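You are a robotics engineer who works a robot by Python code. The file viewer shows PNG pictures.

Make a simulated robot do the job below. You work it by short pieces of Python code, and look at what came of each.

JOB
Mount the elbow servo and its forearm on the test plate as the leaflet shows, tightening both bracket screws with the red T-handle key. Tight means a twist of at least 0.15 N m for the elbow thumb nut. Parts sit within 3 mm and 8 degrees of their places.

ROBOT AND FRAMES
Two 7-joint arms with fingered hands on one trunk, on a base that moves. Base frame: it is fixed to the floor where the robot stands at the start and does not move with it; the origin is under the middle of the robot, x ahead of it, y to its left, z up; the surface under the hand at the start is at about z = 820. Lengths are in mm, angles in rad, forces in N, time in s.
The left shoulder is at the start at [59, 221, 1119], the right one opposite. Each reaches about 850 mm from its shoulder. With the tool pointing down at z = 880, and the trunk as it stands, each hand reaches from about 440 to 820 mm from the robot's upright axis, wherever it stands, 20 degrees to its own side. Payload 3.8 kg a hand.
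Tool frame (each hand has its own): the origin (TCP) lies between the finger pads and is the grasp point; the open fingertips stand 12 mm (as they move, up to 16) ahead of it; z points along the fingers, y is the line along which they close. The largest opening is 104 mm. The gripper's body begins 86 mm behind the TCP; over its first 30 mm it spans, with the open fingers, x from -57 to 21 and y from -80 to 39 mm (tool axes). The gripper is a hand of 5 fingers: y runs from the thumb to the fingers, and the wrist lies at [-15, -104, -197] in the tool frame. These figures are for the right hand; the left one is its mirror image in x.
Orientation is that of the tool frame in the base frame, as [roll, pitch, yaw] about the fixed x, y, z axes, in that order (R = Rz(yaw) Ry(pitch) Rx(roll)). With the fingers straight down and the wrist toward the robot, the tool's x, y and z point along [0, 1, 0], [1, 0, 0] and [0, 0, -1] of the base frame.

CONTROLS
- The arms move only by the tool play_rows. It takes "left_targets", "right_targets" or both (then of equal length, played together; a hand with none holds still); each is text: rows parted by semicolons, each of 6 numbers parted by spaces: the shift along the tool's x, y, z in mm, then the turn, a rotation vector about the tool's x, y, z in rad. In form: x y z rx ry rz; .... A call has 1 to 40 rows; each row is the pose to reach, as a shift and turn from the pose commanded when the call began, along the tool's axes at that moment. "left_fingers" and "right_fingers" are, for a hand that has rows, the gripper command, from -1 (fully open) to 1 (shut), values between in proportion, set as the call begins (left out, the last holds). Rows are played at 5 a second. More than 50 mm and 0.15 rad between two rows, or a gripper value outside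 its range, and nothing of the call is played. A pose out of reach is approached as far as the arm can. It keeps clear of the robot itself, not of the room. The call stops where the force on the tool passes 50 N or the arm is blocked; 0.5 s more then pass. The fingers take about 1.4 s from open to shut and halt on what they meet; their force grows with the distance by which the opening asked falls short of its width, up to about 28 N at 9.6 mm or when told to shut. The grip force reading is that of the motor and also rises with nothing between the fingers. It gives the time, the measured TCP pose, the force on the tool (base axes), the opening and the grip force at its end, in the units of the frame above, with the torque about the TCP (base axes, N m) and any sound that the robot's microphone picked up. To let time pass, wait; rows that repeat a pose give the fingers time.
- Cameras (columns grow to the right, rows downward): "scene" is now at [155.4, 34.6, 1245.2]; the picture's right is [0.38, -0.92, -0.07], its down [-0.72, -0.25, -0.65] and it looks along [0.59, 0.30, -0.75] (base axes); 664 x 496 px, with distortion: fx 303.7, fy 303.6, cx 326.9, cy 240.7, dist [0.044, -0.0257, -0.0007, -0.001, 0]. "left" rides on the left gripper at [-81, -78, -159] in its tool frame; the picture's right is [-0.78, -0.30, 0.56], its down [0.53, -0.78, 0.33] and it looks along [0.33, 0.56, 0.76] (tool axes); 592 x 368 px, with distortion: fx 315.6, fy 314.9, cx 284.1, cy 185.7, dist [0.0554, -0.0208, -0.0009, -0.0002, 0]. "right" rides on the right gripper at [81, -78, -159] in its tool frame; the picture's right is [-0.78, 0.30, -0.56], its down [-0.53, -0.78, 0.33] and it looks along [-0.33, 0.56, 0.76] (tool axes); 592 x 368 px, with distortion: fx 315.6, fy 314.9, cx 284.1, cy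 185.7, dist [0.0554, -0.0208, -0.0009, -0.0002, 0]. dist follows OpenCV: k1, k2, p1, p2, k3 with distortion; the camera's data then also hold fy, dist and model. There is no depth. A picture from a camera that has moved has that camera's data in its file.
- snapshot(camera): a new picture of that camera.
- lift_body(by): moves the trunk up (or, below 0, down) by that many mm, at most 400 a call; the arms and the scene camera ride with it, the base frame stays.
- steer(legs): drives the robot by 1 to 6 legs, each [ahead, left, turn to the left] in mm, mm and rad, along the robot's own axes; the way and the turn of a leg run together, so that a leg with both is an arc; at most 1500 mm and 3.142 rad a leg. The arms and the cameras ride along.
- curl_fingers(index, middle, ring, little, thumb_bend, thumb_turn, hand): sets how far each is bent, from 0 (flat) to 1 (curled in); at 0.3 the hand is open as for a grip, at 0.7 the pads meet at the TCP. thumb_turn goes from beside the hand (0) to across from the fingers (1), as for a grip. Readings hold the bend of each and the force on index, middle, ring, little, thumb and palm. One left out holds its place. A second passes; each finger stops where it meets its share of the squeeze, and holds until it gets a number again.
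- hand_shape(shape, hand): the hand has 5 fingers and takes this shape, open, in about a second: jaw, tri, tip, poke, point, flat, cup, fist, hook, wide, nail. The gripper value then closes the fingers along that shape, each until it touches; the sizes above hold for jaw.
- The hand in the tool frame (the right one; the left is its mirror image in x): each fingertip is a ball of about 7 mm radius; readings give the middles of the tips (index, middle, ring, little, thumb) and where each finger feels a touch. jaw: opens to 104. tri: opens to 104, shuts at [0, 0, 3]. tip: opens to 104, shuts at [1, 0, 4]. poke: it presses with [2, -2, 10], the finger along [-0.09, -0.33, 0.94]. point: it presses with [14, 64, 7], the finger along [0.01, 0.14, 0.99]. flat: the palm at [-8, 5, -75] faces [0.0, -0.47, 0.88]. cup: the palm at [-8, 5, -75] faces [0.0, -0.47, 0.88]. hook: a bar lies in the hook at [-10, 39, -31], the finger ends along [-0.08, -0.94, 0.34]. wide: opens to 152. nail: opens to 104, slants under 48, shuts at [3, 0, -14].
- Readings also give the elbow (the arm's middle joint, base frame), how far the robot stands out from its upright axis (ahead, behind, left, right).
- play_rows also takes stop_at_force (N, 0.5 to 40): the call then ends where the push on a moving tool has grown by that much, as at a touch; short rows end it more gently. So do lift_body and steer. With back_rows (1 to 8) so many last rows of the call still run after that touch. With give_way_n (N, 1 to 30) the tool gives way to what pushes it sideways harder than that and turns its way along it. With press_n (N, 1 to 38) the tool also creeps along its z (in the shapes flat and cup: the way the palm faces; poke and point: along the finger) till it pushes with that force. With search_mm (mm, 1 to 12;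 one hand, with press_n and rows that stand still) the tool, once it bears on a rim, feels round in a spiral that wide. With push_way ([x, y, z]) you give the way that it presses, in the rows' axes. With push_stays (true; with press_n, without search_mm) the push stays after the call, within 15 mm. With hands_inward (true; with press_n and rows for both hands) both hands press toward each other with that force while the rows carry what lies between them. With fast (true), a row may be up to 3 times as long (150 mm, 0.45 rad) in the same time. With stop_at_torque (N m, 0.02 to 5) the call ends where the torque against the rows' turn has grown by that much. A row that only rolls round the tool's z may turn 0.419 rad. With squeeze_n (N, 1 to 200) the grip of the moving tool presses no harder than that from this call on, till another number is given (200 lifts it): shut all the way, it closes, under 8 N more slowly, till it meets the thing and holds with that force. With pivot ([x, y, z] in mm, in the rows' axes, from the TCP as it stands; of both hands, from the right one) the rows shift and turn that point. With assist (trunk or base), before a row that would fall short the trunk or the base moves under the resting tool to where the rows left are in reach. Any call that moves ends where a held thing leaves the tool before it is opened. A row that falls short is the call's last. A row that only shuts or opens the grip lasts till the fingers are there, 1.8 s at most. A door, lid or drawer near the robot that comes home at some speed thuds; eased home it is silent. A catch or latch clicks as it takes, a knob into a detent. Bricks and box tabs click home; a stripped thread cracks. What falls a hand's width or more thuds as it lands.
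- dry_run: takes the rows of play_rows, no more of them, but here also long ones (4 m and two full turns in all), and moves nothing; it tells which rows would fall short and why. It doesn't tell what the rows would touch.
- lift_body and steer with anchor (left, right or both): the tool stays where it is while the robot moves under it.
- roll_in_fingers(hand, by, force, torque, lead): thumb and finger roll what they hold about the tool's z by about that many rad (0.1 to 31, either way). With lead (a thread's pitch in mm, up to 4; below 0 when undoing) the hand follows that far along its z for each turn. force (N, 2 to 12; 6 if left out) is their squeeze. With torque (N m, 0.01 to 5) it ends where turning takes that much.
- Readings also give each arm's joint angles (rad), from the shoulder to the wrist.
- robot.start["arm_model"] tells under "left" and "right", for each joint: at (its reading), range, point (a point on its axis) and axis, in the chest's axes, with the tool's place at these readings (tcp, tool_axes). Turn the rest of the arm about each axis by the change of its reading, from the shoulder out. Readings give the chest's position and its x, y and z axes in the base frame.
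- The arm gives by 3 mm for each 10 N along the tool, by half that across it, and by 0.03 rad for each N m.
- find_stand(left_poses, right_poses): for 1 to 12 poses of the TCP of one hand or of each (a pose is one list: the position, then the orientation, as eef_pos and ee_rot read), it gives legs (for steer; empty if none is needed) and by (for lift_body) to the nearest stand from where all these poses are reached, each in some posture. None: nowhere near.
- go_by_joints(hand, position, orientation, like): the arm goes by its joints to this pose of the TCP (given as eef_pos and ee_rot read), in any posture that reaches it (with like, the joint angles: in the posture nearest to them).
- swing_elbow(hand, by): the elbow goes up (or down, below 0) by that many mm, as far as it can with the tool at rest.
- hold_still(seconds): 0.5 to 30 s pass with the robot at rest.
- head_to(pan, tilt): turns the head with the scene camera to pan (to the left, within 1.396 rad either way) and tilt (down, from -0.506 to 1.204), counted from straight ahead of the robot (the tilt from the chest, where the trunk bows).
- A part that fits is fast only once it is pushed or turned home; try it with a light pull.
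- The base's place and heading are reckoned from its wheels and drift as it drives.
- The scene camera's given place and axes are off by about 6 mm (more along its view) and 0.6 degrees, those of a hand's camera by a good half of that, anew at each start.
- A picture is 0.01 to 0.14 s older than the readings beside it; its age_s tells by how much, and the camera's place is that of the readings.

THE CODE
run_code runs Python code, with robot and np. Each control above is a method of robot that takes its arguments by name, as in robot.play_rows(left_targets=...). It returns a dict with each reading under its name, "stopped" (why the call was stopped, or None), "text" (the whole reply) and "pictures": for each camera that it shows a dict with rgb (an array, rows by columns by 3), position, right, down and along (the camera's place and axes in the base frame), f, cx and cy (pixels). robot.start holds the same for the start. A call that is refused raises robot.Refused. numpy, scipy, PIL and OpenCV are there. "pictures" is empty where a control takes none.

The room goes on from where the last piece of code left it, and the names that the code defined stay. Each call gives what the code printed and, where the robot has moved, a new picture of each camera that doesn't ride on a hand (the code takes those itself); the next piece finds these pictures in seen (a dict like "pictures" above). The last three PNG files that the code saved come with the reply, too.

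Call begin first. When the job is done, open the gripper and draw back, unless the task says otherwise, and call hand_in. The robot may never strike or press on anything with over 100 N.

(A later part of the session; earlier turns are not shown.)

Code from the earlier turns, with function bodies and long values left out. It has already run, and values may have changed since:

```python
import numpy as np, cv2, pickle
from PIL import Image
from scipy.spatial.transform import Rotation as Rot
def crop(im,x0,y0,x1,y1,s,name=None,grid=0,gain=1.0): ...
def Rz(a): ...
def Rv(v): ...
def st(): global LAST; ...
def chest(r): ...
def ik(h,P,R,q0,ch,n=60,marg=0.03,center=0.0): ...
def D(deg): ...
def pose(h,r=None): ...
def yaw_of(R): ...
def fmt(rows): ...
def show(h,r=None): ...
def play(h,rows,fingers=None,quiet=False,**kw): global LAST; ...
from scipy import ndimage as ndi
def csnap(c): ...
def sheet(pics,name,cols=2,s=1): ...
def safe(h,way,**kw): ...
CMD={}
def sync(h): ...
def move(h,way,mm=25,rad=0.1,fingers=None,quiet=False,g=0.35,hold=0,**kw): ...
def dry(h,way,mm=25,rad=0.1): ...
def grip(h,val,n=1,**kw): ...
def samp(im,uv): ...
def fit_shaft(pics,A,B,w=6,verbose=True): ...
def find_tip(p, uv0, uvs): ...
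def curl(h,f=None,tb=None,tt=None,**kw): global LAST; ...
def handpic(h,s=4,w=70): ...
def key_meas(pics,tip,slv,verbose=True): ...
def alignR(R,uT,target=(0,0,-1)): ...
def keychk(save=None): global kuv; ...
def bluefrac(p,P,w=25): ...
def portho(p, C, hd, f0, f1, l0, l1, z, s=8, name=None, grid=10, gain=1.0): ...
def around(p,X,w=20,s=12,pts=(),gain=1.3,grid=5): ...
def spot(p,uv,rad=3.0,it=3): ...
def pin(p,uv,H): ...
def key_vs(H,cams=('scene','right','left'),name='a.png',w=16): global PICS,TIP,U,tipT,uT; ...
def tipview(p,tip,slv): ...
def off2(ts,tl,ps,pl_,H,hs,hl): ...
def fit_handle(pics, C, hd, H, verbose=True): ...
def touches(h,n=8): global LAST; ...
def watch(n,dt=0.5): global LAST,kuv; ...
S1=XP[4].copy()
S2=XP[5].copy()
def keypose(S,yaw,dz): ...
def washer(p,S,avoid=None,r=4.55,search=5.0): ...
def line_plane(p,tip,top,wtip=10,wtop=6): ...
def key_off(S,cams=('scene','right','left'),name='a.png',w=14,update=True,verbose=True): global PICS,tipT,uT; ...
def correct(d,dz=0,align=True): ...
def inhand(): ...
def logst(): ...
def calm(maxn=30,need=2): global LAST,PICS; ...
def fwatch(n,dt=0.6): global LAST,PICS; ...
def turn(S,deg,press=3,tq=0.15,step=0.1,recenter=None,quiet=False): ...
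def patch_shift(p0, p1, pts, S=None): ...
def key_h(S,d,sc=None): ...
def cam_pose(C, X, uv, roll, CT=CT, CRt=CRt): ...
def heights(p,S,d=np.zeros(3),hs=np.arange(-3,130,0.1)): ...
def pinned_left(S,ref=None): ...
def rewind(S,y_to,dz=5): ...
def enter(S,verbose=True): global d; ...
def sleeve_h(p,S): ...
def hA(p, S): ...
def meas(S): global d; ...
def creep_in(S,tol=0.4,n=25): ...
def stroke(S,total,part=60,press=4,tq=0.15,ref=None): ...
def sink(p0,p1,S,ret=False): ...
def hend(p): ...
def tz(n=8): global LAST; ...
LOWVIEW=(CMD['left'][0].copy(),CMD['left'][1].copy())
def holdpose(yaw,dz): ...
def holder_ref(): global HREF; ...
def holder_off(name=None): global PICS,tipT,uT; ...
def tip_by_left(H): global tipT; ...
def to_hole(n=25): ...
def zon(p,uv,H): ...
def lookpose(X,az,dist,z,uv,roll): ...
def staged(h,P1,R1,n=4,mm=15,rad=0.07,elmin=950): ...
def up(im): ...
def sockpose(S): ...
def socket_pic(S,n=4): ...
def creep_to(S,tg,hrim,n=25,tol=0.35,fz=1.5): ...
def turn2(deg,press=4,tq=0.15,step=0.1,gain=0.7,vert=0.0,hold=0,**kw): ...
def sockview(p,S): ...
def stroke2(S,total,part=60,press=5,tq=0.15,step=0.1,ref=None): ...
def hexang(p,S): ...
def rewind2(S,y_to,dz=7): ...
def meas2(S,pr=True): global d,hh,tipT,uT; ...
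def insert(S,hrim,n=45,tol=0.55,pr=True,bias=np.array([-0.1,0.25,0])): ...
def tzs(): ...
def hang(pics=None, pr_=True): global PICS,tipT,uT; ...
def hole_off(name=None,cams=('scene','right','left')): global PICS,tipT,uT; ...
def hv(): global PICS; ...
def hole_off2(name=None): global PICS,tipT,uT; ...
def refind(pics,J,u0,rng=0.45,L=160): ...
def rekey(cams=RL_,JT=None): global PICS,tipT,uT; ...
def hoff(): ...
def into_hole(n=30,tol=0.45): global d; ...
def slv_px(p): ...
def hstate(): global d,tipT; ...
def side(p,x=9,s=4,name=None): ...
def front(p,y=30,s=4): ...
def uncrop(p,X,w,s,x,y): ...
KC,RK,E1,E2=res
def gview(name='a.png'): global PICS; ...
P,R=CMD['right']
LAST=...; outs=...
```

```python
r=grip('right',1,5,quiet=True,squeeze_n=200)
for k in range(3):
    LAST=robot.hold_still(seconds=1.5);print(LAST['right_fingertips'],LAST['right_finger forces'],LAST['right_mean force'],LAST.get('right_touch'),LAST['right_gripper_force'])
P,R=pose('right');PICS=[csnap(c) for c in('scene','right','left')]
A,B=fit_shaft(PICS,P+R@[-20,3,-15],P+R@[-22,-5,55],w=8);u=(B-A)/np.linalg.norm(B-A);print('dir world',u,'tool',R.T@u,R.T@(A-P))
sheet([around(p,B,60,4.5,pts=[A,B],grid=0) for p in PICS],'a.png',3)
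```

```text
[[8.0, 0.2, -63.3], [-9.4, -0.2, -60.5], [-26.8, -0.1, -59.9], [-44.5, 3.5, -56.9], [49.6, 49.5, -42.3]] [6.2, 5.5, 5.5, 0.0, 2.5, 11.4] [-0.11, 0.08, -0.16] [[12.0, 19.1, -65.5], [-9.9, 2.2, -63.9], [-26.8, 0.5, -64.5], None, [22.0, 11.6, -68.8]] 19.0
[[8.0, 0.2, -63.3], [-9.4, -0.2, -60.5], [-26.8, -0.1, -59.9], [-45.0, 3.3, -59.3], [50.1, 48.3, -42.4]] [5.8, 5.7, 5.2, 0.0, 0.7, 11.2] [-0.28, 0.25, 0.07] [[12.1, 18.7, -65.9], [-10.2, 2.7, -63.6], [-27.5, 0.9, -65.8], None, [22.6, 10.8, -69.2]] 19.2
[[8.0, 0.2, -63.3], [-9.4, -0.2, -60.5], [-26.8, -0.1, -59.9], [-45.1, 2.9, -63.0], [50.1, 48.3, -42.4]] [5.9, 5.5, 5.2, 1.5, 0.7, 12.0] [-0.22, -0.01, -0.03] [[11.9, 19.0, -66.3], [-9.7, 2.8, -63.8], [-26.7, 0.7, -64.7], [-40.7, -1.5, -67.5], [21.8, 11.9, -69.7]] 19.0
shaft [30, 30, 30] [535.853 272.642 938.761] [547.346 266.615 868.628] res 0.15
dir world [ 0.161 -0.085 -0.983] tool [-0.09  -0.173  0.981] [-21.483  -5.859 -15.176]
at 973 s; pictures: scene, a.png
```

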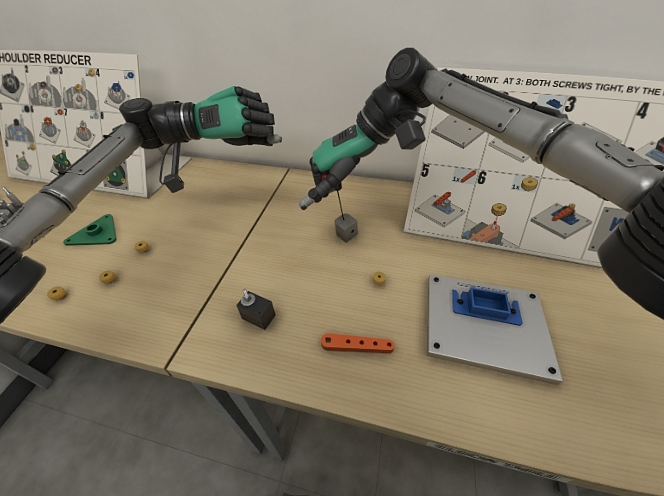

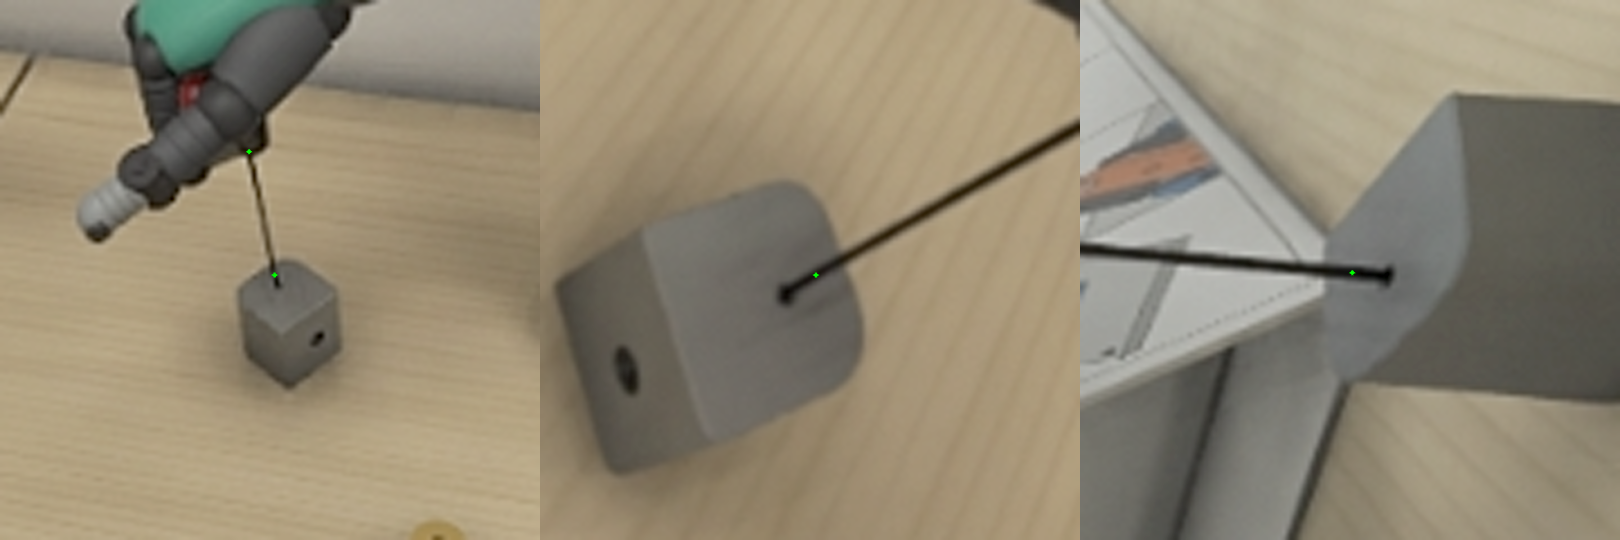

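```python
uT=R.T@u;tipW=B+u*((830.5-B[2])/u[2]);tipT=R.T@(tipW-P);print(tipW,tipT,tipT-160*uT)
sync('right');P0,Ra=CMD['right'];R1=alignR(Ra,uT);P1=tipW+[-2,1,0.5]-R1@tipT
safe('right',[(P1,R1)],mm=3,rad=0.02,hold=2,stop_at_force=4)
P,R=pose('right');PICS=[csnap(c) for c in('scene','right','left')]
A,B=fit_shaft(PICS,P+R@(tipT-uT*108),P+R@(tipT-uT*38),w=6);u=(B-A)/np.linalg.norm(B-A);print('dir world',u,'tool',R.T@u)
sheet([around(p,B,60,4.5,pts=[A,B],grid=0) for p in PICS],'a.png',3)
```

```text
[553.594 263.338 830.5  ] [-31.398 -24.937  92.802] [-16.989   2.789 -64.117]
[right] t=975.8 P=[527.8 261.4 929.1] yaw=118.5 tilt=11.3 F=[-0.1, 1.5, -0.2] T=[0.04, -0.02, 0.01] w=0.7 ff=[6.6, 5.7, 5.8, 0.2, 1.3, 12.4] el=[352.7, -36.7, 1122.6] stop=None
   > left_mean force: [0.16, -0.32, -0.15]
   > right_mean force: [0.08, -0.02, -0.44]
   > right_touch: [[11.1, 18.1, -64.2], [-10.1, 1.8, -64.1], [-26.6, 1.4, -64.7], -, [21.5, 11.0, -68.7]]
   > right joints allow a turn about the tool's z of: [0.0, 0.0]
shaft [30, 30, 30] [552.773 263.141 938.957] [553.687 261.867 868.957] res 0.14
dir world [ 0.013 -0.018 -1.   ] tool [-0.091 -0.196  0.976]
at 976 s; pictures: scene, a.png
```

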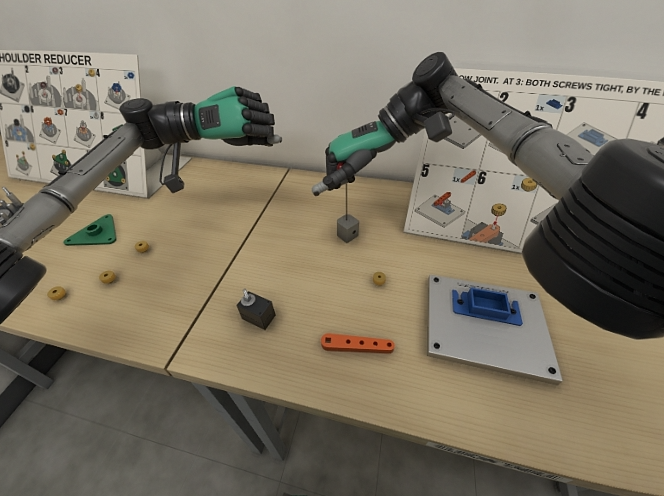

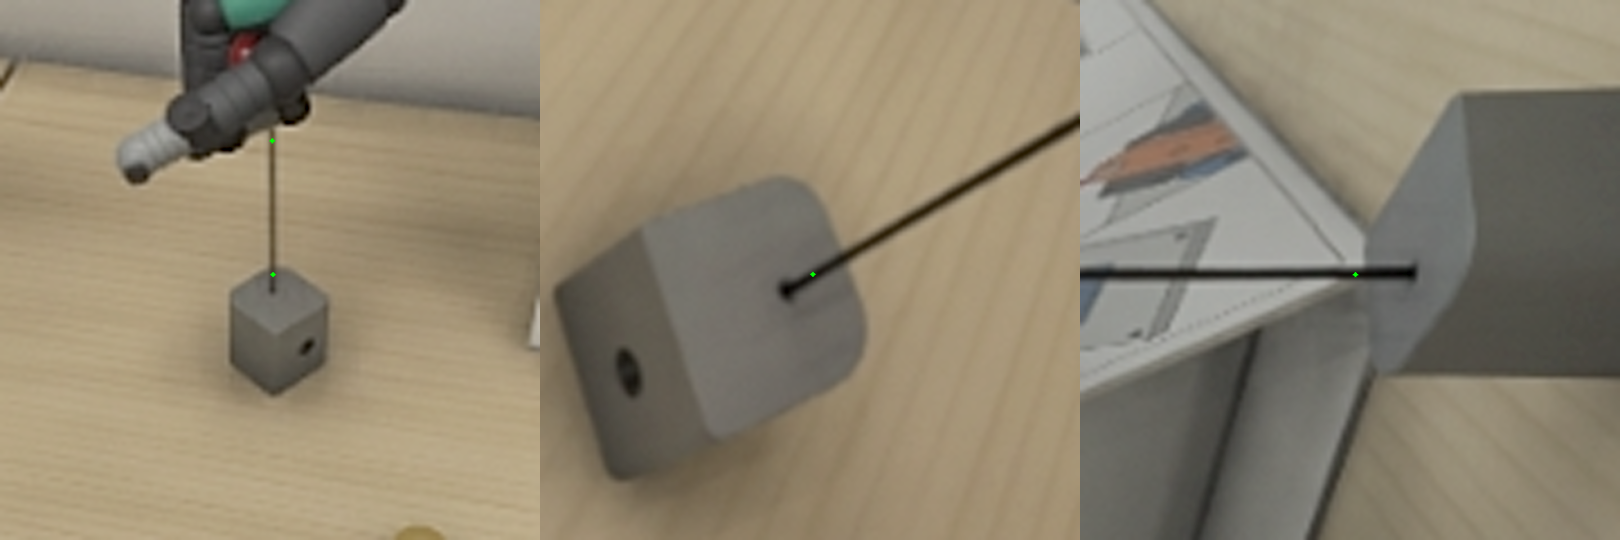

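```python
print(LAST['right_joint angles'])
P0,Ra=CMD['right']
print(dry('right',[(P0+[0,0,48],None)],mm=5)['text'])
safe('right',[(P0+[0,0,48],None)],mm=4,hold=1,stop_at_force=3)
P,R=pose('right');PICS=[csnap(c) for c in('scene','right','left')]
sheet([around(p,B,70,4,grid=0) for p in PICS],'a.png',3)
uT=R.T@u;res=key_meas(PICS,P+R@tipT,P+R@(tipT-uT*100));print(R.T@(res[0]-P),R.T@res[1])
```

```text
[1.63, -0.218, -1.36, 0.222, 2.154, -1.463, -1.403]
every row is in reach
right fingertips at the last pose, as now bent (base frame): [[533.0, 248.0, 1041.0], [547.0, 257.0, 1035.0], [562.0, 266.0, 1034.0], [576.0, 278.0, 1035.0], [469.0, 273.0, 1031.0]]
[right] t=978.6 P=[528.9 260.5 977.3] yaw=118.5 tilt=11.2 F=[0.1, 0.1, -0.1] T=[0.0, 0.01, 0.0] w=0.7 ff=[6.5, 6.3, 5.7, 0.2, 1.4, 12.9] el=[353.5, -39.9, 1141.3] stop=None
   > right_touch: [[11.3, 17.8, -65.5], [-10.1, 1.6, -65.0], [-27.0, 0.8, -65.5], -, [22.2, 11.5, -68.4]]
   > right joints allow a turn about the tool's z of: [0.0, 0.0]
tip [555.138 257.019 887.209] [0.84, 0.47, 1.09] dir [ 0.021 -0.045 -0.999] [array([349., 209.]), array([247.9, 315.2]), array([474.2,  88.5])]
[-29.082 -30.837  83.787] [-0.085 -0.221  0.972]
at 979 s; pictures: scene, a.png
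```

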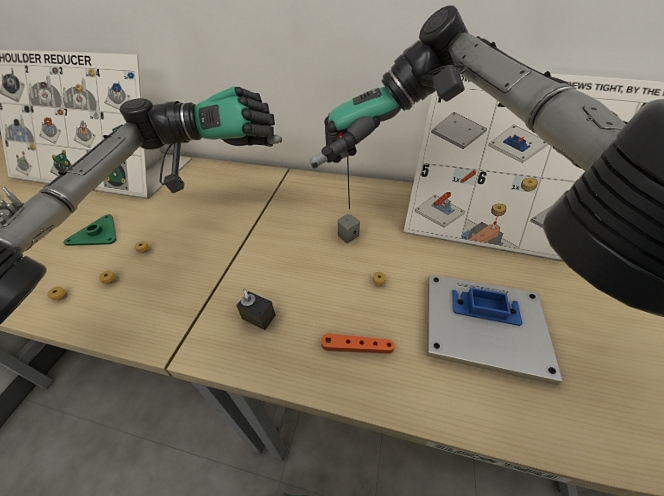

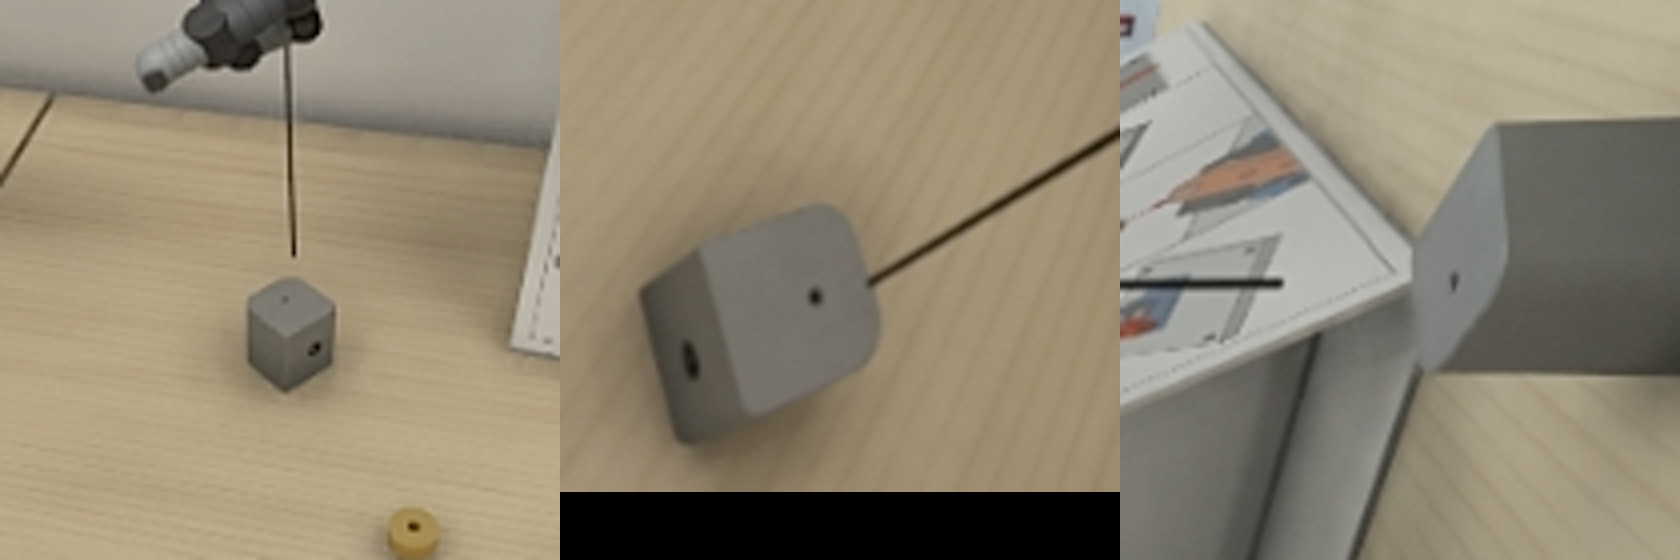

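```python
tipT=R.T@(res[0]-P);uT=R.T@res[1]
Pk,Rk=keypose(S1+[0,40,0],100,60)
safe('right',[(Pk,Rk)],mm=15,rad=0.06,hold=1)
LAST=robot.head_to(pan=-0.3,tilt=0.75)
for k in range(3):
    P,R=pose('right');PICS=[csnap(c) for c in('scene','right')]
    res=key_meas(PICS,P+R@tipT,P+R@(tipT-uT*100),verbose=False);tipT=R.T@(res[0]-P);uT=R.T@res[1];print(LAST['time_s'],tipT,uT,LAST['right_finger forces'])
    LAST=robot.hold_still(seconds=3)
CH=chest(LAST)
for S in (S1,S2):
    for rng in (range(100,260,20),range(100,-140,-20)):
        q=np.array(LAST['right_joint angles']);o=[]
        for y in rng:
            Pk,Rk=keypose(S,y,1);q,e,el=ik('right',Pk,Rk,q,CH);o.append((y,round(float(e))))
        print(o)
```

```text
[right] t=982.0 P=[460.7  67.4 986.9] yaw=99.2 tilt=13.7 F=[-0.5, 0.2, -0.1] T=[-0.02, -0.02, 0.03] w=0.7 ff=[5.9, 6.4, 6.7, 0.0, 1.5, 13.2] el=[354.6, -357.2, 1113.6] stop=None
   > right_touch: [[10.2, 17.5, -65.6], [-10.0, 1.1, -65.1], [-26.2, -0.1, -65.6], -, [21.7, 11.1, -68.1]]
   > right joints allow a turn about the tool's z of: [3.84, -2.443]
983.3 [-28.09  -33.847  84.157] [-0.079 -0.246  0.966] [5.9, 6.4, 6.6, 0.0, 1.5, 13.2]
986.3 [-27.983 -33.813  83.971] [-0.08  -0.245  0.966] [5.9, 6.4, 6.8, 0.0, 1.5, 13.2]
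989.3 [-27.956 -33.79   83.834] [-0.079 -0.245  0.966] [5.9, 6.3, 6.7, 0.0, 1.5, 13.3]
[(100, 0), (120, 0), (140, 0), (160, 0), (180, 0), (200, 0), (220, 1), (240, 29)]
[(100, 0), (80, 0), (60, 0), (40, 0), (20, 0), (0, 0), (-20, 0), (-40, 0), (-60, 0), (-80, 0), (-100, 0), (-120, 39)]
[(100, 0), (120, 0), (140, 0), (160, 0), (180, 0), (200, 0), (220, 1), (240, 39)]
[(100, 0), (80, 0), (60, 0), (40, 0), (20, 0), (0, 0), (-20, 0), (-40, 0), (-60, 0), (-80, 0), (-100, 0), (-120, 28)]
at 992 s; pictures: scene
```

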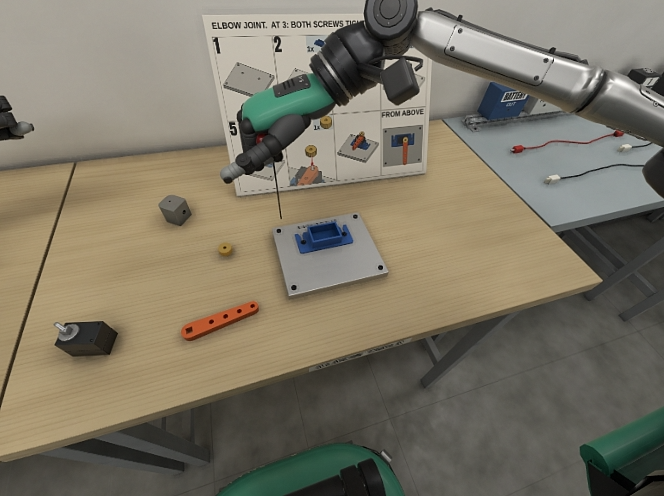

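```python
Pk,Rk=keypose(S1,140,40);safe('right',[(Pk,Rk)],mm=15,rad=0.08)
Pk,Rk=keypose(S1,190,25);safe('right',[(Pk,Rk)],mm=15,rad=0.08)
sync('left')
staged('left',np.array([470,400,980.]),D(-65),n=2,elmin=950)
safe('left',[((460,300,950),D(-70)),((490,210,940),D(-77)),((520,160,930),D(-80))],mm=20,rad=0.08)
staged('left',*LOWVIEW,n=4,elmin=900)
PICS=[csnap(c) for c in('scene','right','left')]
sheet([crop(p,0,0,9999,9999,1) for p in PICS],'b.png',2)
P,R=pose('right');res=key_meas(PICS,P+R@tipT,P+R@(tipT-uT*100));print(R.T@(res[0]-P),R.T@res[1])
d=key_off(S1)
```

```text
[right] t=994.5 P=[460.9  14.7 967.4] yaw=139.3 tilt=14.9 F=[0.3, 0.0, -0.6] T=[-0.01, -0.01, 0.02] w=0.7 ff=[5.7, 6.4, 6.6, 0.0, 1.5, 12.4] el=[380.5, -311.2, 1101.2] stop=None
   > right_touch: [[10.9, 18.1, -66.5], [-9.6, 0.7, -65.1], [-26.3, 0.5, -65.2], -, [22.2, 10.5, -67.9]]
   > right joints allow a turn about the tool's z of: [4.538, -1.571]
[right] t=997.2 P=[475.7  -0.6 955.1] yaw=-170.7 tilt=14.9 F=[-0.2, 0.4, -0.9] T=[-0.03, 0.01, 0.01] w=0.7 ff=[4.7, 6.5, 5.4, 0.1, 1.5, 9.0] el=[397.2, -181.9, 1194.3] stop=None
   > right_touch: [[11.0, 18.0, -66.0], [-9.5, 0.9, -65.8], [-26.8, -0.2, -65.2], -, [22.3, 9.9, -68.1]]
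   > right joints allow a turn about the tool's z of: [5.411, -0.524]
   [520.8, 406.6, 990.7] el [84.8, 499.9, 1074.4] [1.241, 1.016, -0.901, 1.342, 2.204, -1.147, -1.63] None
   [469.9, 400.2, 979.5] el [118.4, 489.9, 1111.0] [1.497, 0.944, -1.122, 1.325, 1.939, -1.466, -1.04] None
[left] t=1006.0 P=[519.2 159.7 929.8] yaw=-79.7 tilt=0.3 F=[0.2, -0.2, -0.4] T=[0.01, -0.02, 0.0] w=0.1 ff=[0.1, 0.0, 0.2, 0.0, 0.0, 0.0] el=[217.0, 404.6, 1086.4] stop=None
   > right_touch: [[10.8, 17.9, -66.8], [-10.4, 0.4, -65.9], [-26.5, 0.2, -65.5], -, [22.0, 11.8, -68.0]]
   > left joints allow a turn about the tool's z of: [1.047, -2.967]
   [530.7, 142.5, 912.7] el [196.5, 418.4, 1062.8] [1.386, 0.546, -1.223, 1.473, 1.733, -1.079, -0.97] None
   [541.5, 125.0, 899.4] el [183.1, 428.9, 1038.3] [1.274, 0.592, -1.197, 1.58, 1.655, -0.859, -1.066] None
   [551.8, 109.6, 885.6] el [166.7, 427.8, 1011.4] [1.155, 0.62, -1.189, 1.642, 1.616, -0.618, -1.225] None
   [561.0, 90.9, 870.0] el [151.0, 413.7, 976.5] [0.998, 0.583, -1.126, 1.628, 1.674, -0.442, -1.534] None
tip [488.896  21.755 863.679] [1.07, 1.43, 1.39] dir [ 0.019 -0.01  -1.   ] [array([302.6, 229.3]), array([241.8, 323.7]), array([322.5,  78.4])]
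[-25.848 -38.492  81.494] [-0.065 -0.263  0.963]
   scene: n=[-0.05  1.  ] off=-0.17 pts=47 e=0.04 nw=21
   right: n=[0.54 0.84] off=2.16 pts=44 e=0.02 nw=30
   left: n=[0.85 0.53] off=4.13 pts=23 e=0.04 nw=30
offset [ 4.88 -0.25] res [-0.16  0.21 -0.11] dir [ 0.018 -0.01  -1.   ] tip dz 25.9
at 1013 s; pictures: scene, b.png, a.png
```

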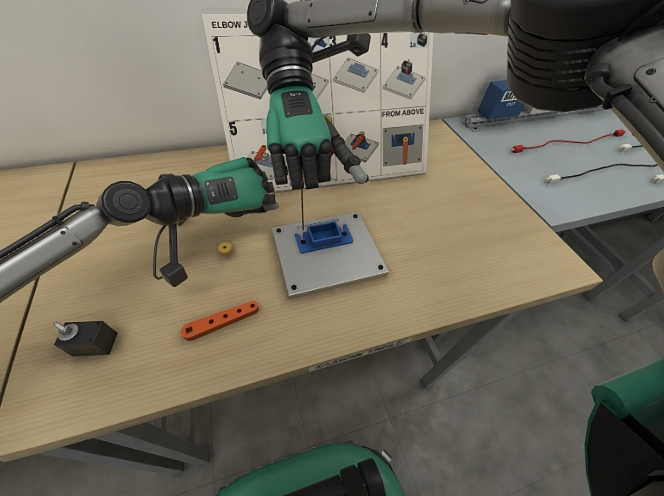

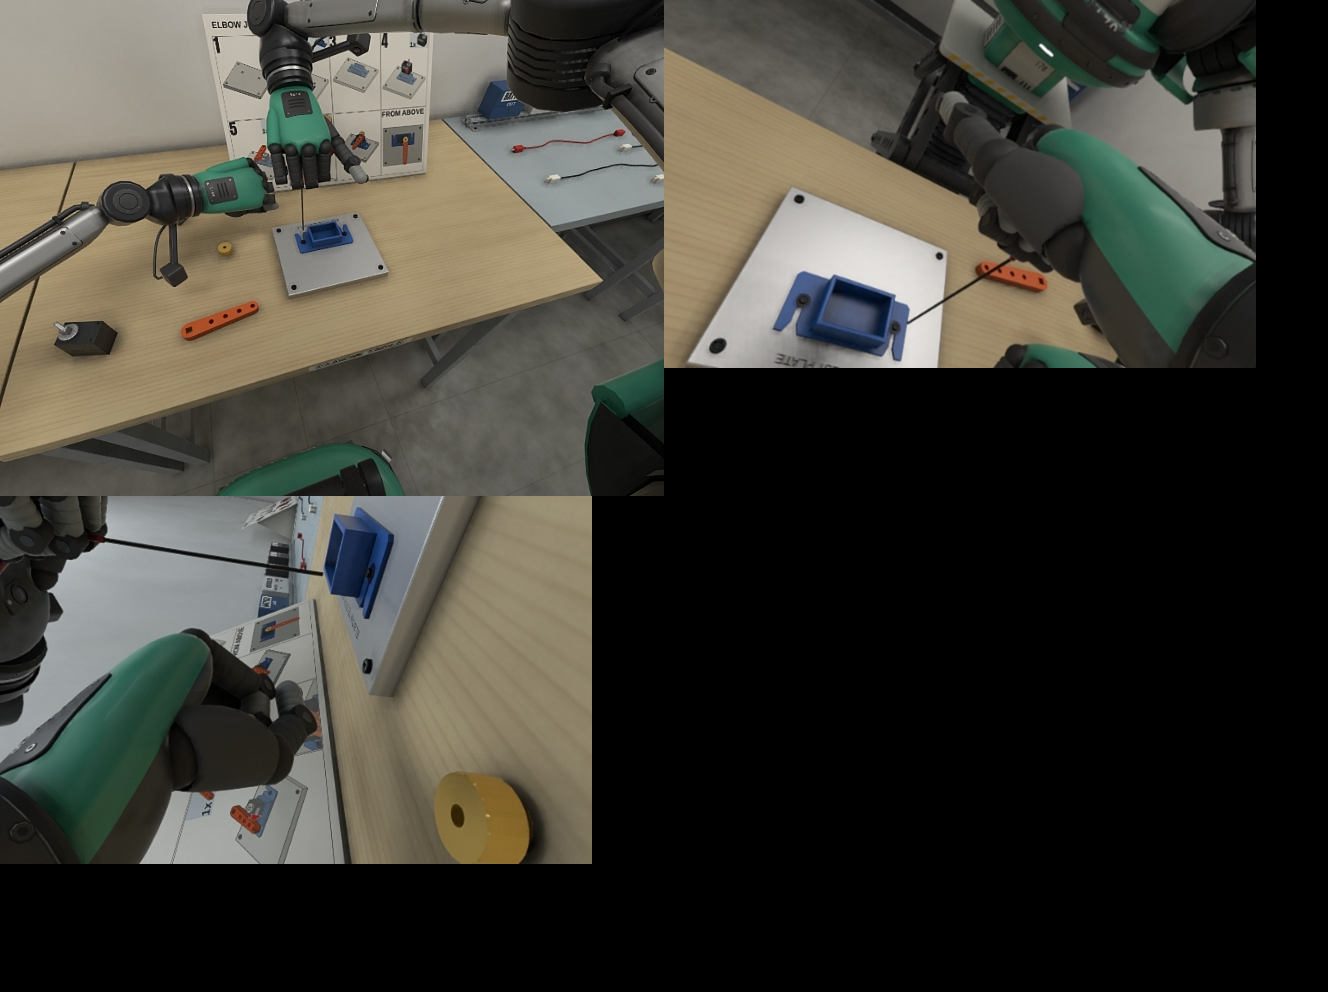

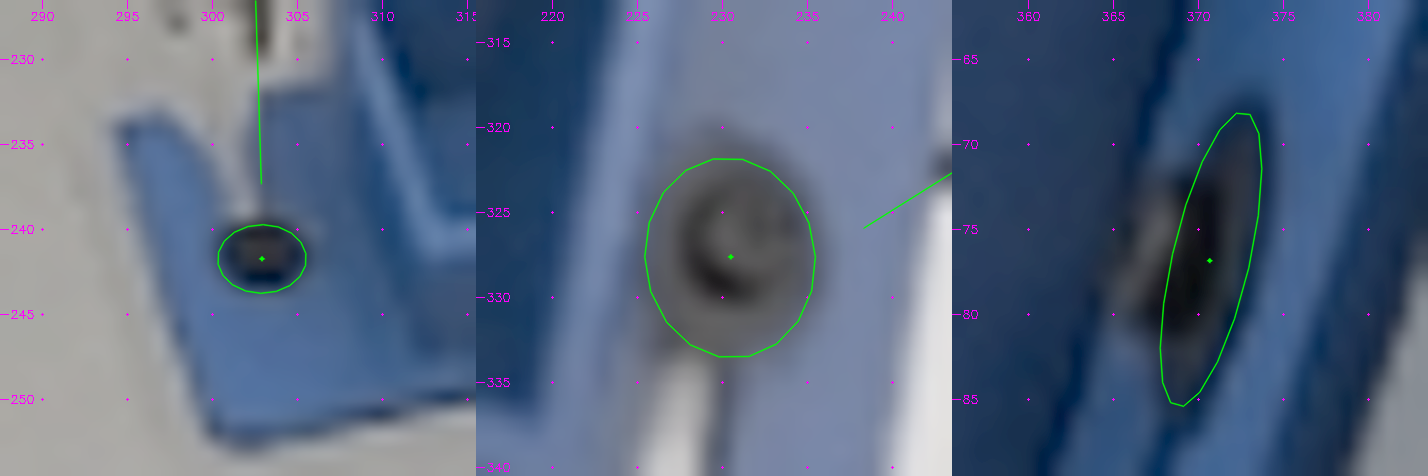

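```python
correct(d*0.9,-8);st();meas2(S1);P,R=pose('right');print((P+R@tipT)[2]-S1[2])
correct(d*0.7,-8);st();meas2(S1);P,R=pose('right');print((P+R@tipT)[2]-S1[2])
print(LAST['right_finger forces'])
sheet([crop(PICS[2],60,0,160,90,6),up(around(PICS[2],S1+[0,0,6],22,12,gain=1.8,grid=0))],'a.png',2)
```

```text
t=1014.1 off=[0.51 1.07] h=133.59 F=-0.1 zc=945.7 tipT=[-27.8 -37.1] dir=[ 0.002 -0.006] ff=[4.7, 7.2],1.8
16.232537407183145
  t=1015.5 off=[0.44 0.39] h=124.67 F=-0.0 zc=937.7 tipT=[-27.9 -37.7] dir=[0.003 0.003] ff=[4.6, 7.0],1.6
8.771703372585193
[4.6, 7.0, 5.8, 0.0, 1.6, 10.3]
at 1016 s; pictures: scene, a.png
```

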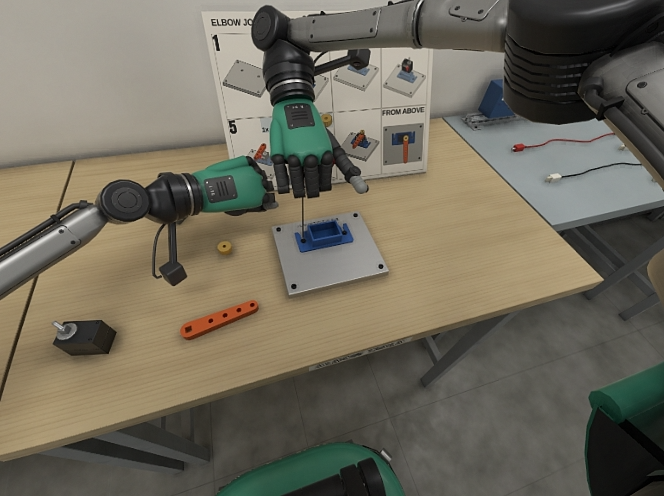

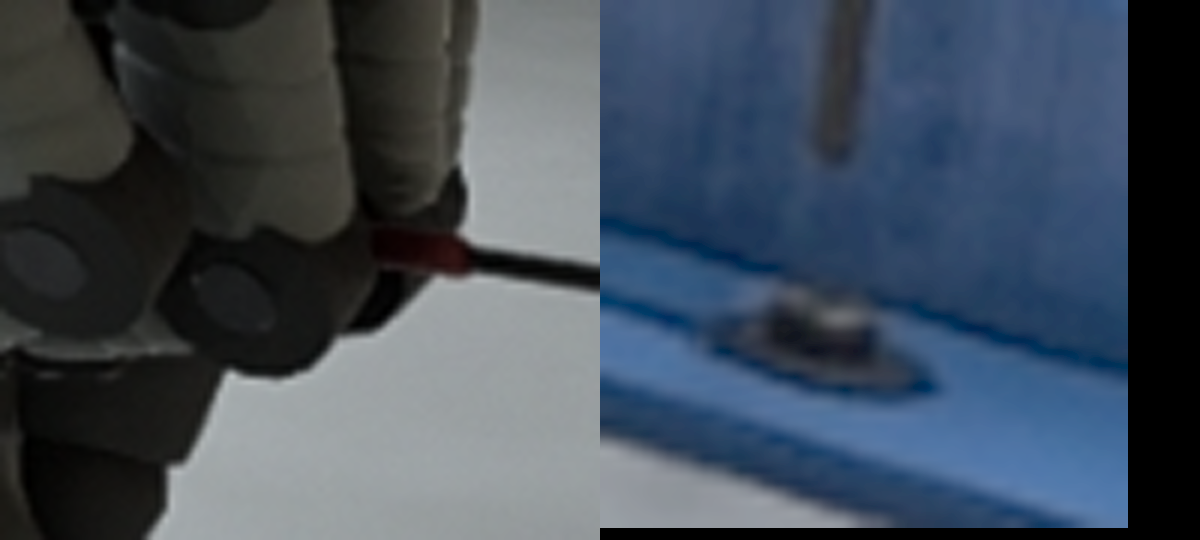

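```python
print(insert(S1,119.0,n=30))
REF1=PICS[2];print(LAST['right_finger forces'],tipT,uT)
Image.fromarray(up(around(PICS[2],S1+[0,0,4],22,14,gain=1.8,grid=0))).save('a.png')
```

```text
t=1016.0 off=[0.35 0.45] h=123.83 F=-0.2 zc=937.7 tipT=[-27.9 -37.7] dir=[0.002 0.003] ff=[4.6, 7.1],1.6
  t=1017.2 off=[-0.73  0.9 ] h=121.48 F=-0.4 zc=934.2 tipT=[-28.1 -37.4] dir=[-0.001  0.007] ff=[4.6, 7.0],1.7
  t=1018.0 off=[-0.54  0.83] h=121.58 F=-0.1 zc=934.2 tipT=[-28.  -37.6] dir=[-0.001  0.007] ff=[4.7, 7.1],1.8
  t=1018.9 off=[ 0.02 -0.49] h=114.33 F=-0.2 zc=933.2 tipT=[-27.6 -36.6] dir=[0.001 0.005] ff=[4.6, 7.1],1.6
  t=1019.9 off=[ 0.25 -0.51] h=105.89 F=0.0 zc=932.0 tipT=[-27.5 -37.7] dir=[0.003 0.004] ff=[4.6, 7.1],1.6
  t=1021.1 off=[ 0.76 -1.86] h=106.25 F=1.1 zc=930.8 tipT=[-25.8 -38. ] dir=[0.005 0.001] ff=[4.7, 6.3],1.9
  t=1023.0 off=[ 2.11 -2.  ] h=132.13 F=0.0 zc=945.7 tipT=[-26.1 -40.2] dir=[ 0.013 -0.005] ff=[4.6, 6.4],2.0
  t=1024.3 off=[-0.94  0.78] h=124.4 F=-0.4 zc=937.5 tipT=[-27.4 -38.6] dir=[0.001 0.007] ff=[4.6, 6.3],1.9
  t=1024.8 off=[-0.4   0.52] h=124.36 F=-0.4 zc=937.5 tipT=[-27.3 -38.7] dir=[0.001 0.007] ff=[4.6, 6.3],1.9
  t=1025.9 off=[0.02 0.67] h=120.89 F=-0.6 zc=934.0 tipT=[-26.6 -37.5] dir=[0.001 0.006] ff=[4.6, 6.4],1.8
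  t=1027.3 off=[-0.62 -0.72] h=106.62 F=0.4 zc=930.7 tipT=[-26.  -39.3] dir=[-0.     0.007] ff=[4.6, 6.4],2.0
  t=1029.1 off=[ 3.15 -2.13] h=131.25 F=0.0 zc=945.2 tipT=[-24.3 -42.2] dir=[ 0.018 -0.007] ff=[4.2, 6.4],2.0
  t=1030.6 off=[-0.04 -0.17] h=125.35 F=-0.3 zc=938.0 tipT=[-23.5 -40.2] dir=[-0.001  0.001] ff=[4.2, 6.4],2.0
  t=1031.8 off=[-0.01  0.44] h=120.8 F=-0.1 zc=934.5 tipT=[-23.1 -41.3] dir=[-0.003  0.004] ff=[4.2, 6.4],2.1
  t=1033.2 off=[ 0.35 -0.72] h=106.08 F=-0.1 zc=931.2 tipT=[-23.3 -40.9] dir=[-0.002  0.002] ff=[4.1, 6.4],2.0
  t=1034.2 off=[ 0.04 -0.42] h=106.86 F=-0.3 zc=930.0 tipT=[-23.1 -42.7] dir=[ 0.002 -0.   ] ff=[4.3, 6.5],2.0
  t=1035.4 off=[ 0.2  -0.59] h=105.22 F=-0.0 zc=928.8 tipT=[-22.7 -41.1] dir=[ 0.002 -0.002] ff=[4.1, 6.5],2.0
  t=1036.4 off=[ 0.14 -0.55] h=106.43 F=3.0 zc=927.6 tipT=[-22.2 -40.5] dir=[ 0.001 -0.004] ff=[3.2, 8.0],1.9
17
[3.2, 8.0, 5.9, 0.1, 1.9, 12.9] [-22.204 -40.544  82.41 ] [-0.032 -0.281  0.959]
at 1036 s; pictures: scene, a.png
```

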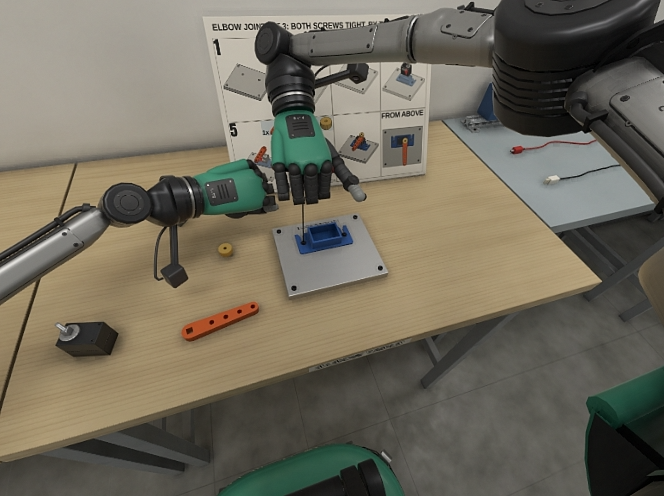

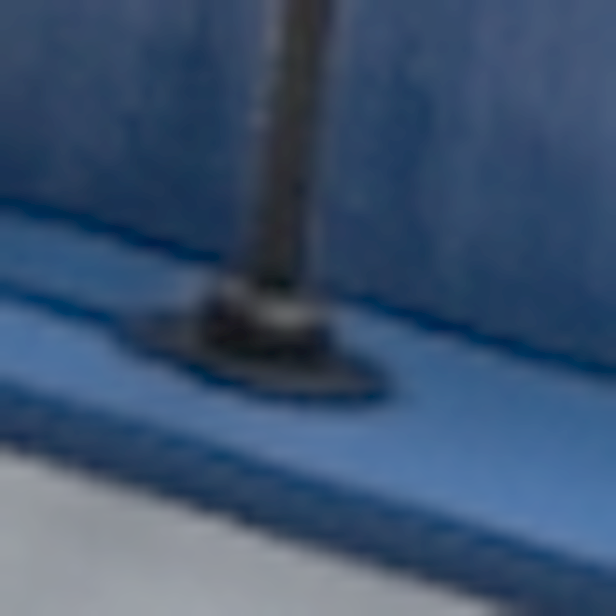

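```python
def sleeve_h(p,S):
    c,_=washer(p,S);q=pin(p,c,S);X,uv,hs=heights(q,S,hs=np.arange(106,140,0.1))
    v=samp(p['rgb'],uv);red=ndi.gaussian_filter1d(v[:,0]-v[:,1],2);k=np.where(red>14)[0]
    if len(k)==0: return None
    top=np.median(red[k[0]+15:k[0]+45]);base=np.median(red[:max(5,k[0]-20)]);j=np.argmax(red>(top+base)/2)
    return round(float(hs[j]),2)
def turn3(deg,press=10,tq=0.15,step=0.08,gain=0.6,hold=0,pr=True,**kw):
    P0,Ra=CMD['right'];Pm,Rm=pose('right');u=Rm@uT;Tp=P0+Ra@tipT
    w=np.cross(u,[0,0,-1.])*gain
    n=max(3,int(np.ceil(abs(np.radians(deg))/step)));rows=[]
    for i in range(1,n+1):
        f=min(1,i/3);Ri=Rz(-np.radians(deg)*i/n)@Rv(w*f)@Ra;p=Tp-Ri@tipT
        rows.append(np.r_[Ra.T@(p-P0),Rot.from_matrix(Ra.T@Ri).as_rotvec()])
    rows+=[rows[-1]]*hold
    if deg>20:
        t=robot.dry_run(right_targets=fmt(rows))['text']
        if not t.startswith('every row'): print('SKIP',t[:200]);return None
    if press: kw['press_n']=press;kw['push_way']=[float(x) for x in (Ra.T@[0,0,-1.]).round(4)]
    if tq: kw['stop_at_torque']=tq
    r=play('right',rows,None,True,**kw);sync('right')
    if pr: show('right')
    for l in r['text'].split('\n'):
        if not l.startswith(('left_','right_','time_s','trunk travel','robot x','stands out','chest ','head pan','right joints')): print('   >',l)
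    return r
def axis_tq(r=None):
    r=r or LAST;P,R=pose('right',r);F=np.array(r.get('right_mean force',r['right_force']));T=np.array(r['right_wrist_torque'])
    return round(float((T-np.cross(R@tipT/1000,F))[2]),3)
print(sleeve_h(PICS[2],S1))
r=turn3(0,press=10,tq=None,hold=3);st();meas2(S1);print(LAST['right_finger forces'],LAST['right_mean force'],axis_tq());REF1=PICS[2]
r=turn3(30,press=10);st();meas2(S1);print(LAST['right_finger forces'],LAST['right_mean force'],axis_tq());sink(REF1,PICS[2],S1)
```

```text
117.4
[right] t=1037.8 P=[471.   -0.8 926.8] yaw=-169.5 tilt=16.3 F=[-0.3, 0.2, 9.7] T=[0.26, -0.09, -0.01] w=0.4 ff=[2.7, 7.4, 6.5, 3.0, 1.7, 23.3] el=[401.4, -181.6, 1174.4] stop=None
  t=1038.3 off=[ 0.27 -0.7 ] h=116.8 F=9.8 zc=926.8 tipT=[-22.  -41.6] dir=[ 0.008 -0.003] ff=[2.8, 7.5],1.6
[2.8, 7.5, 6.5, 3.1, 1.6, 23.3] [-0.32, 0.39, 9.77] -0.002
[right] t=1040.2 P=[461.5   9.  927.4] yaw=160.5 tilt=16.2 F=[-0.2, 1.1, 8.0] T=[0.12, -0.22, 0.05] w=0.4 ff=[2.6, 7.1, 6.5, 3.6, 1.6, 23.2] el=[396.7, -253.0, 1174.8] stop=None
  t=1040.7 off=[-0.13 -0.31] h=116.8 F=8.8 zc=927.4 tipT=[-22.  -40.9] dir=[ 0.003 -0.003] ff=[2.6, 7.2],1.7
[2.6, 7.2, 6.4, 3.8, 1.7, 23.0] [-0.02, 0.26, 8.77] 0.064
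   sink mm 0.03 side px 0.1 frame [ 0.16 -0.18]
at 1041 s; pictures: scene
```

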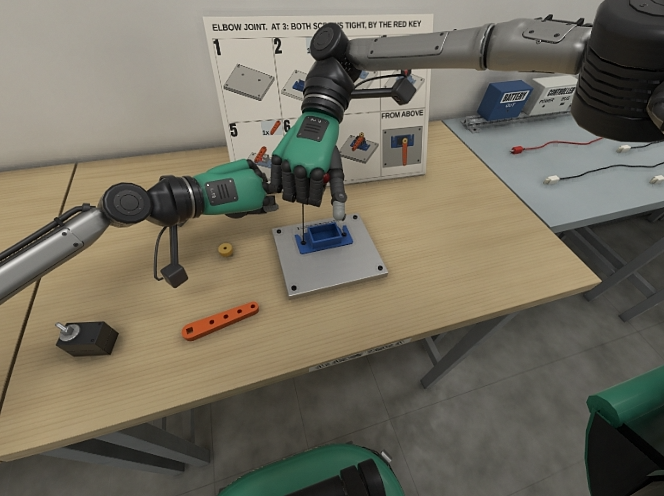

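```python
def tqm(n=4):
    o=[]
    for i in range(n): st();o.append(axis_tq())
    return round(float(np.mean(o)),3)
def stroke3(S,total,part=30,press=12,tq=0.15,ref=None,tmax=0.25):
    done=0
    while done<total-1:
        y0=yaw_of(pose('right')[1]);r=turn3(min(part,total-done),press=press,tq=tq,pr=False)
        if r is None: break
        a=(y0-yaw_of(pose('right')[1])+30)%360-30;done+=a;T=tqm(3)
        print('yaw',round(yaw_of(pose('right')[1])),'T',axis_tq(r),T,LAST['right_finger forces'],r['stopped']);meas2(S)
        if ref is not None: sink(ref,PICS[2],S)
        if r['stopped'] or np.linalg.norm(d)>1.6 or T>tmax or a<3: break
    return done
print(stroke3(S1,180,ref=REF1))
```

```text
yaw 130 T -0.043 0.004 [2.3, 7.0, 6.2, 4.0, 1.7, 24.1] None
   refind lost
Traceback (most recent call last):
  File "code128", line 13, in meas2
    with contextlib.redirect_stdout(io.StringIO()): res=key_meas(PICS,P+R@[0,0,160],P+R@[0,0,48])
                                                        ~~~~~~~~^^^^^^^^^^^^^^^^^^^^^^^^^^^^^^^^^
  File "code39", line 6, in key_meas
    res=[tipview(p,tip,slv) for p in pics]
         ~~~~~~~^^^^^^^^^^^
  File "code59", line 3, in tipview
    a=proj(p,tip)[0];b=proj(p,slv)[0]; e,c,t=find_tip(p,a,b)
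                                             ~~~~~~~~^^^^^^^
  File "code36", line 19, in find_tip
    pts=np.array(pts);vx,vy,x0,y0=cv2.fitLine(pts.astype(np.float32),cv2.DIST_HUBER,0,0.01,0.01).ravel();t2=np.array([vx,vy]);t2*=np.sign(t2@t);c=np.array([x0,y0]);n=np.array([-t2[1],t2[0]])
                                  ~~~~~~~~~~~^^^^^^^^^^^^^^^^^^^^^^^^^^^^^^^^^^^^^^^^^^^^^^^^^^^
cv2.error: OpenCV(4.12.0) /io/opencv/modules/imgproc/src/linefit.cpp:618: error: (-215:Assertion failed) npoints2 >= 0 || npoints3 >= 0 in function 'fitLine'
at 1044 s; pictures: scene
```

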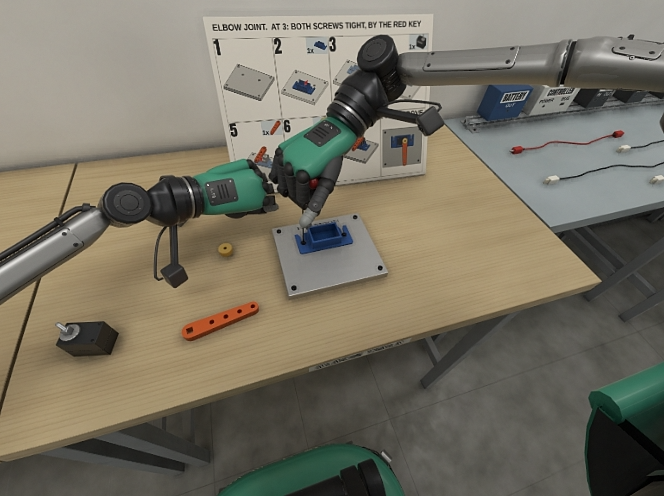

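```python
def meas2(S,pr=True,seated=False):
    global d,hh,tipT,uT,PICS
    P,R=pose('right');PICS=[csnap(c) for c in('scene','right','left')];tip=P+R@tipT;u0=R@uT;top=tip-u0*108
    d0=np.zeros(2) if seated else (tip+u0*(S[2]-tip[2])/u0[2]-S)[:2];s0=u0[:2]/-u0[2]
    A=[np.eye(2)/(0.7 if seated else 3)];b=[d0/(0.7 if seated else 3)];A2=[np.eye(2)/0.03];b2=[s0/0.03];used='';hh=None
    for p in PICS:
        try:
            L=line_plane(p,tip,top)
            if L is None: continue
            N,pts,t,e=L
            if len(pts)<18 or e>0.15: continue
            c,nw=washer(p,S,(pts[-1],t));n2=np.linalg.norm(N[:2]);nh=N[:2]/n2;sg={'scene':0.4,'right':0.25,'left':0.2}[p['cam']]
            A2.append(nh[None]/0.003);b2.append([N[2]/n2/0.003]);used+=p['cam'][0]
            if nw>=12: q=pin(p,c,S);A.append(nh[None]/sg);b.append([N@(q['position']-S)/n2/sg]);used+='*'
        except Exception as ex: pass
    dd=np.linalg.lstsq(np.vstack(A),np.concatenate(b),rcond=None)[0];s=np.linalg.lstsq(np.vstack(A2),np.concatenate(b2),rcond=None)[0]
    u=np.r_[s,-1];u/=np.linalg.norm(u);d=np.r_[dd,0]
    tipT=R.T@(S+d+u*(tip[2]-S[2])/u[2]-P);uT=R.T@u
    try: hh=sleeve_h(PICS[2],S)
    except Exception: hh=None
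    F=np.array(LAST.get('right_mean force',LAST['right_force']))
    if pr: print(f"  t={LAST['time_s']} [{used}] off={d[:2].round(2)} h={hh} dz={tip[2]-S[2]:.1f} F={F.round(1)} tipT={tipT[:2].round(1)} dir={u[:2].round(3)}")
    return d,hh,F
def stroke3(S,total,part=30,press=12,tq=0.15,ref=None,tmax=0.25):
    done=0
    while done<total-1:
        y0=yaw_of(pose('right')[1]);r=turn3(min(part,total-done),press=press,tq=tq,pr=False)
        if r is None: break
        a=(y0-yaw_of(pose('right')[1])+30)%360-30;done+=a;T=tqm(3)
        print('yaw',round(yaw_of(pose('right')[1])),'T',axis_tq(r),T,LAST['right_finger forces'],r['stopped']);meas2(S,seated=True)
        if ref is not None: sink(ref,PICS[2],S)
        if r['stopped'] or np.linalg.norm(d)>1.6 or T>tmax or a<3: break
    return done
meas2(S1,seated=True);sink(REF1,PICS[2],S1)
print(stroke3(S1,150,ref=REF1))
```

```text
t=1044.0 [r*l*] off=[ 0.16 -0.4 ] h=116.9 dz=-1.3 F=[-0.4  0.1 10.2] tipT=[-21.8 -40.6] dir=[-0.003 -0.004]
   sink mm 0.04 side px 0.02 frame [0.23 0.05]
yaw 100 T -0.011 0.024 [2.1, 6.7, 6.7, 4.3, 1.8, 24.8] None
  t=1047.4 [s*r*l*] off=[-0.02  0.  ] h=117.0 dz=-1.3 F=[-0.6 -0.2 10.2] tipT=[-21.1 -38.9] dir=[-0.004 -0.001]
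   sink mm 0.08 side px -0.23 frame [0.38 0.07]
yaw 70 T 0.029 0.001 [2.0, 6.7, 7.1, 3.6, 1.7, 25.0] None
  t=1050.9 [s*r*l*] off=[-0.01  0.06] h=116.8 dz=-0.5 F=[-0.1  0.3 10. ] tipT=[-22.4 -38.1] dir=[-0.002 -0.001]
   sink mm 0.06 side px -0.09 frame [0.22 0.23]
yaw 41 T 0.039 -0.007 [1.9, 6.0, 6.8, 3.0, 1.9, 26.1] None
  t=1054.2 [r*l*] off=[0.03 0.03] h=117.1 dz=-1.4 F=[-0.  0. 13.] tipT=[-22.4 -38.2] dir=[ 0.002 -0.005]
   sink mm 0.09 side px 0.06 frame [0.33 0.38]
yaw 10 T 0.065 0.02 [2.0, 5.9, 6.9, 2.9, 2.0, 25.9] None
  t=1057.5 [s*r*l*] off=[-0.15  0.24] h=116.9 dz=-0.6 F=[-0.3 -0.7 11.9] tipT=[-22.2 -39.2] dir=[ 0.002 -0.006]
   sink mm 0.11 side px 0.12 frame [0.34 0.24]
yaw -19 T 0.012 0.014 [1.9, 5.7, 7.2, 3.0, 2.0, 25.9] None
  t=1060.9 [s*r*l*] off=[ 0.17 -0.01] h=116.8 dz=-1.1 F=[ 0.1 -0.3 12.5] tipT=[-22.7 -37.7] dir=[ 0.001 -0.001]
   sink mm 0.14 side px 0.23 frame [0.31 0.24]
150.00948404117622
at 1061 s; pictures: scene
```

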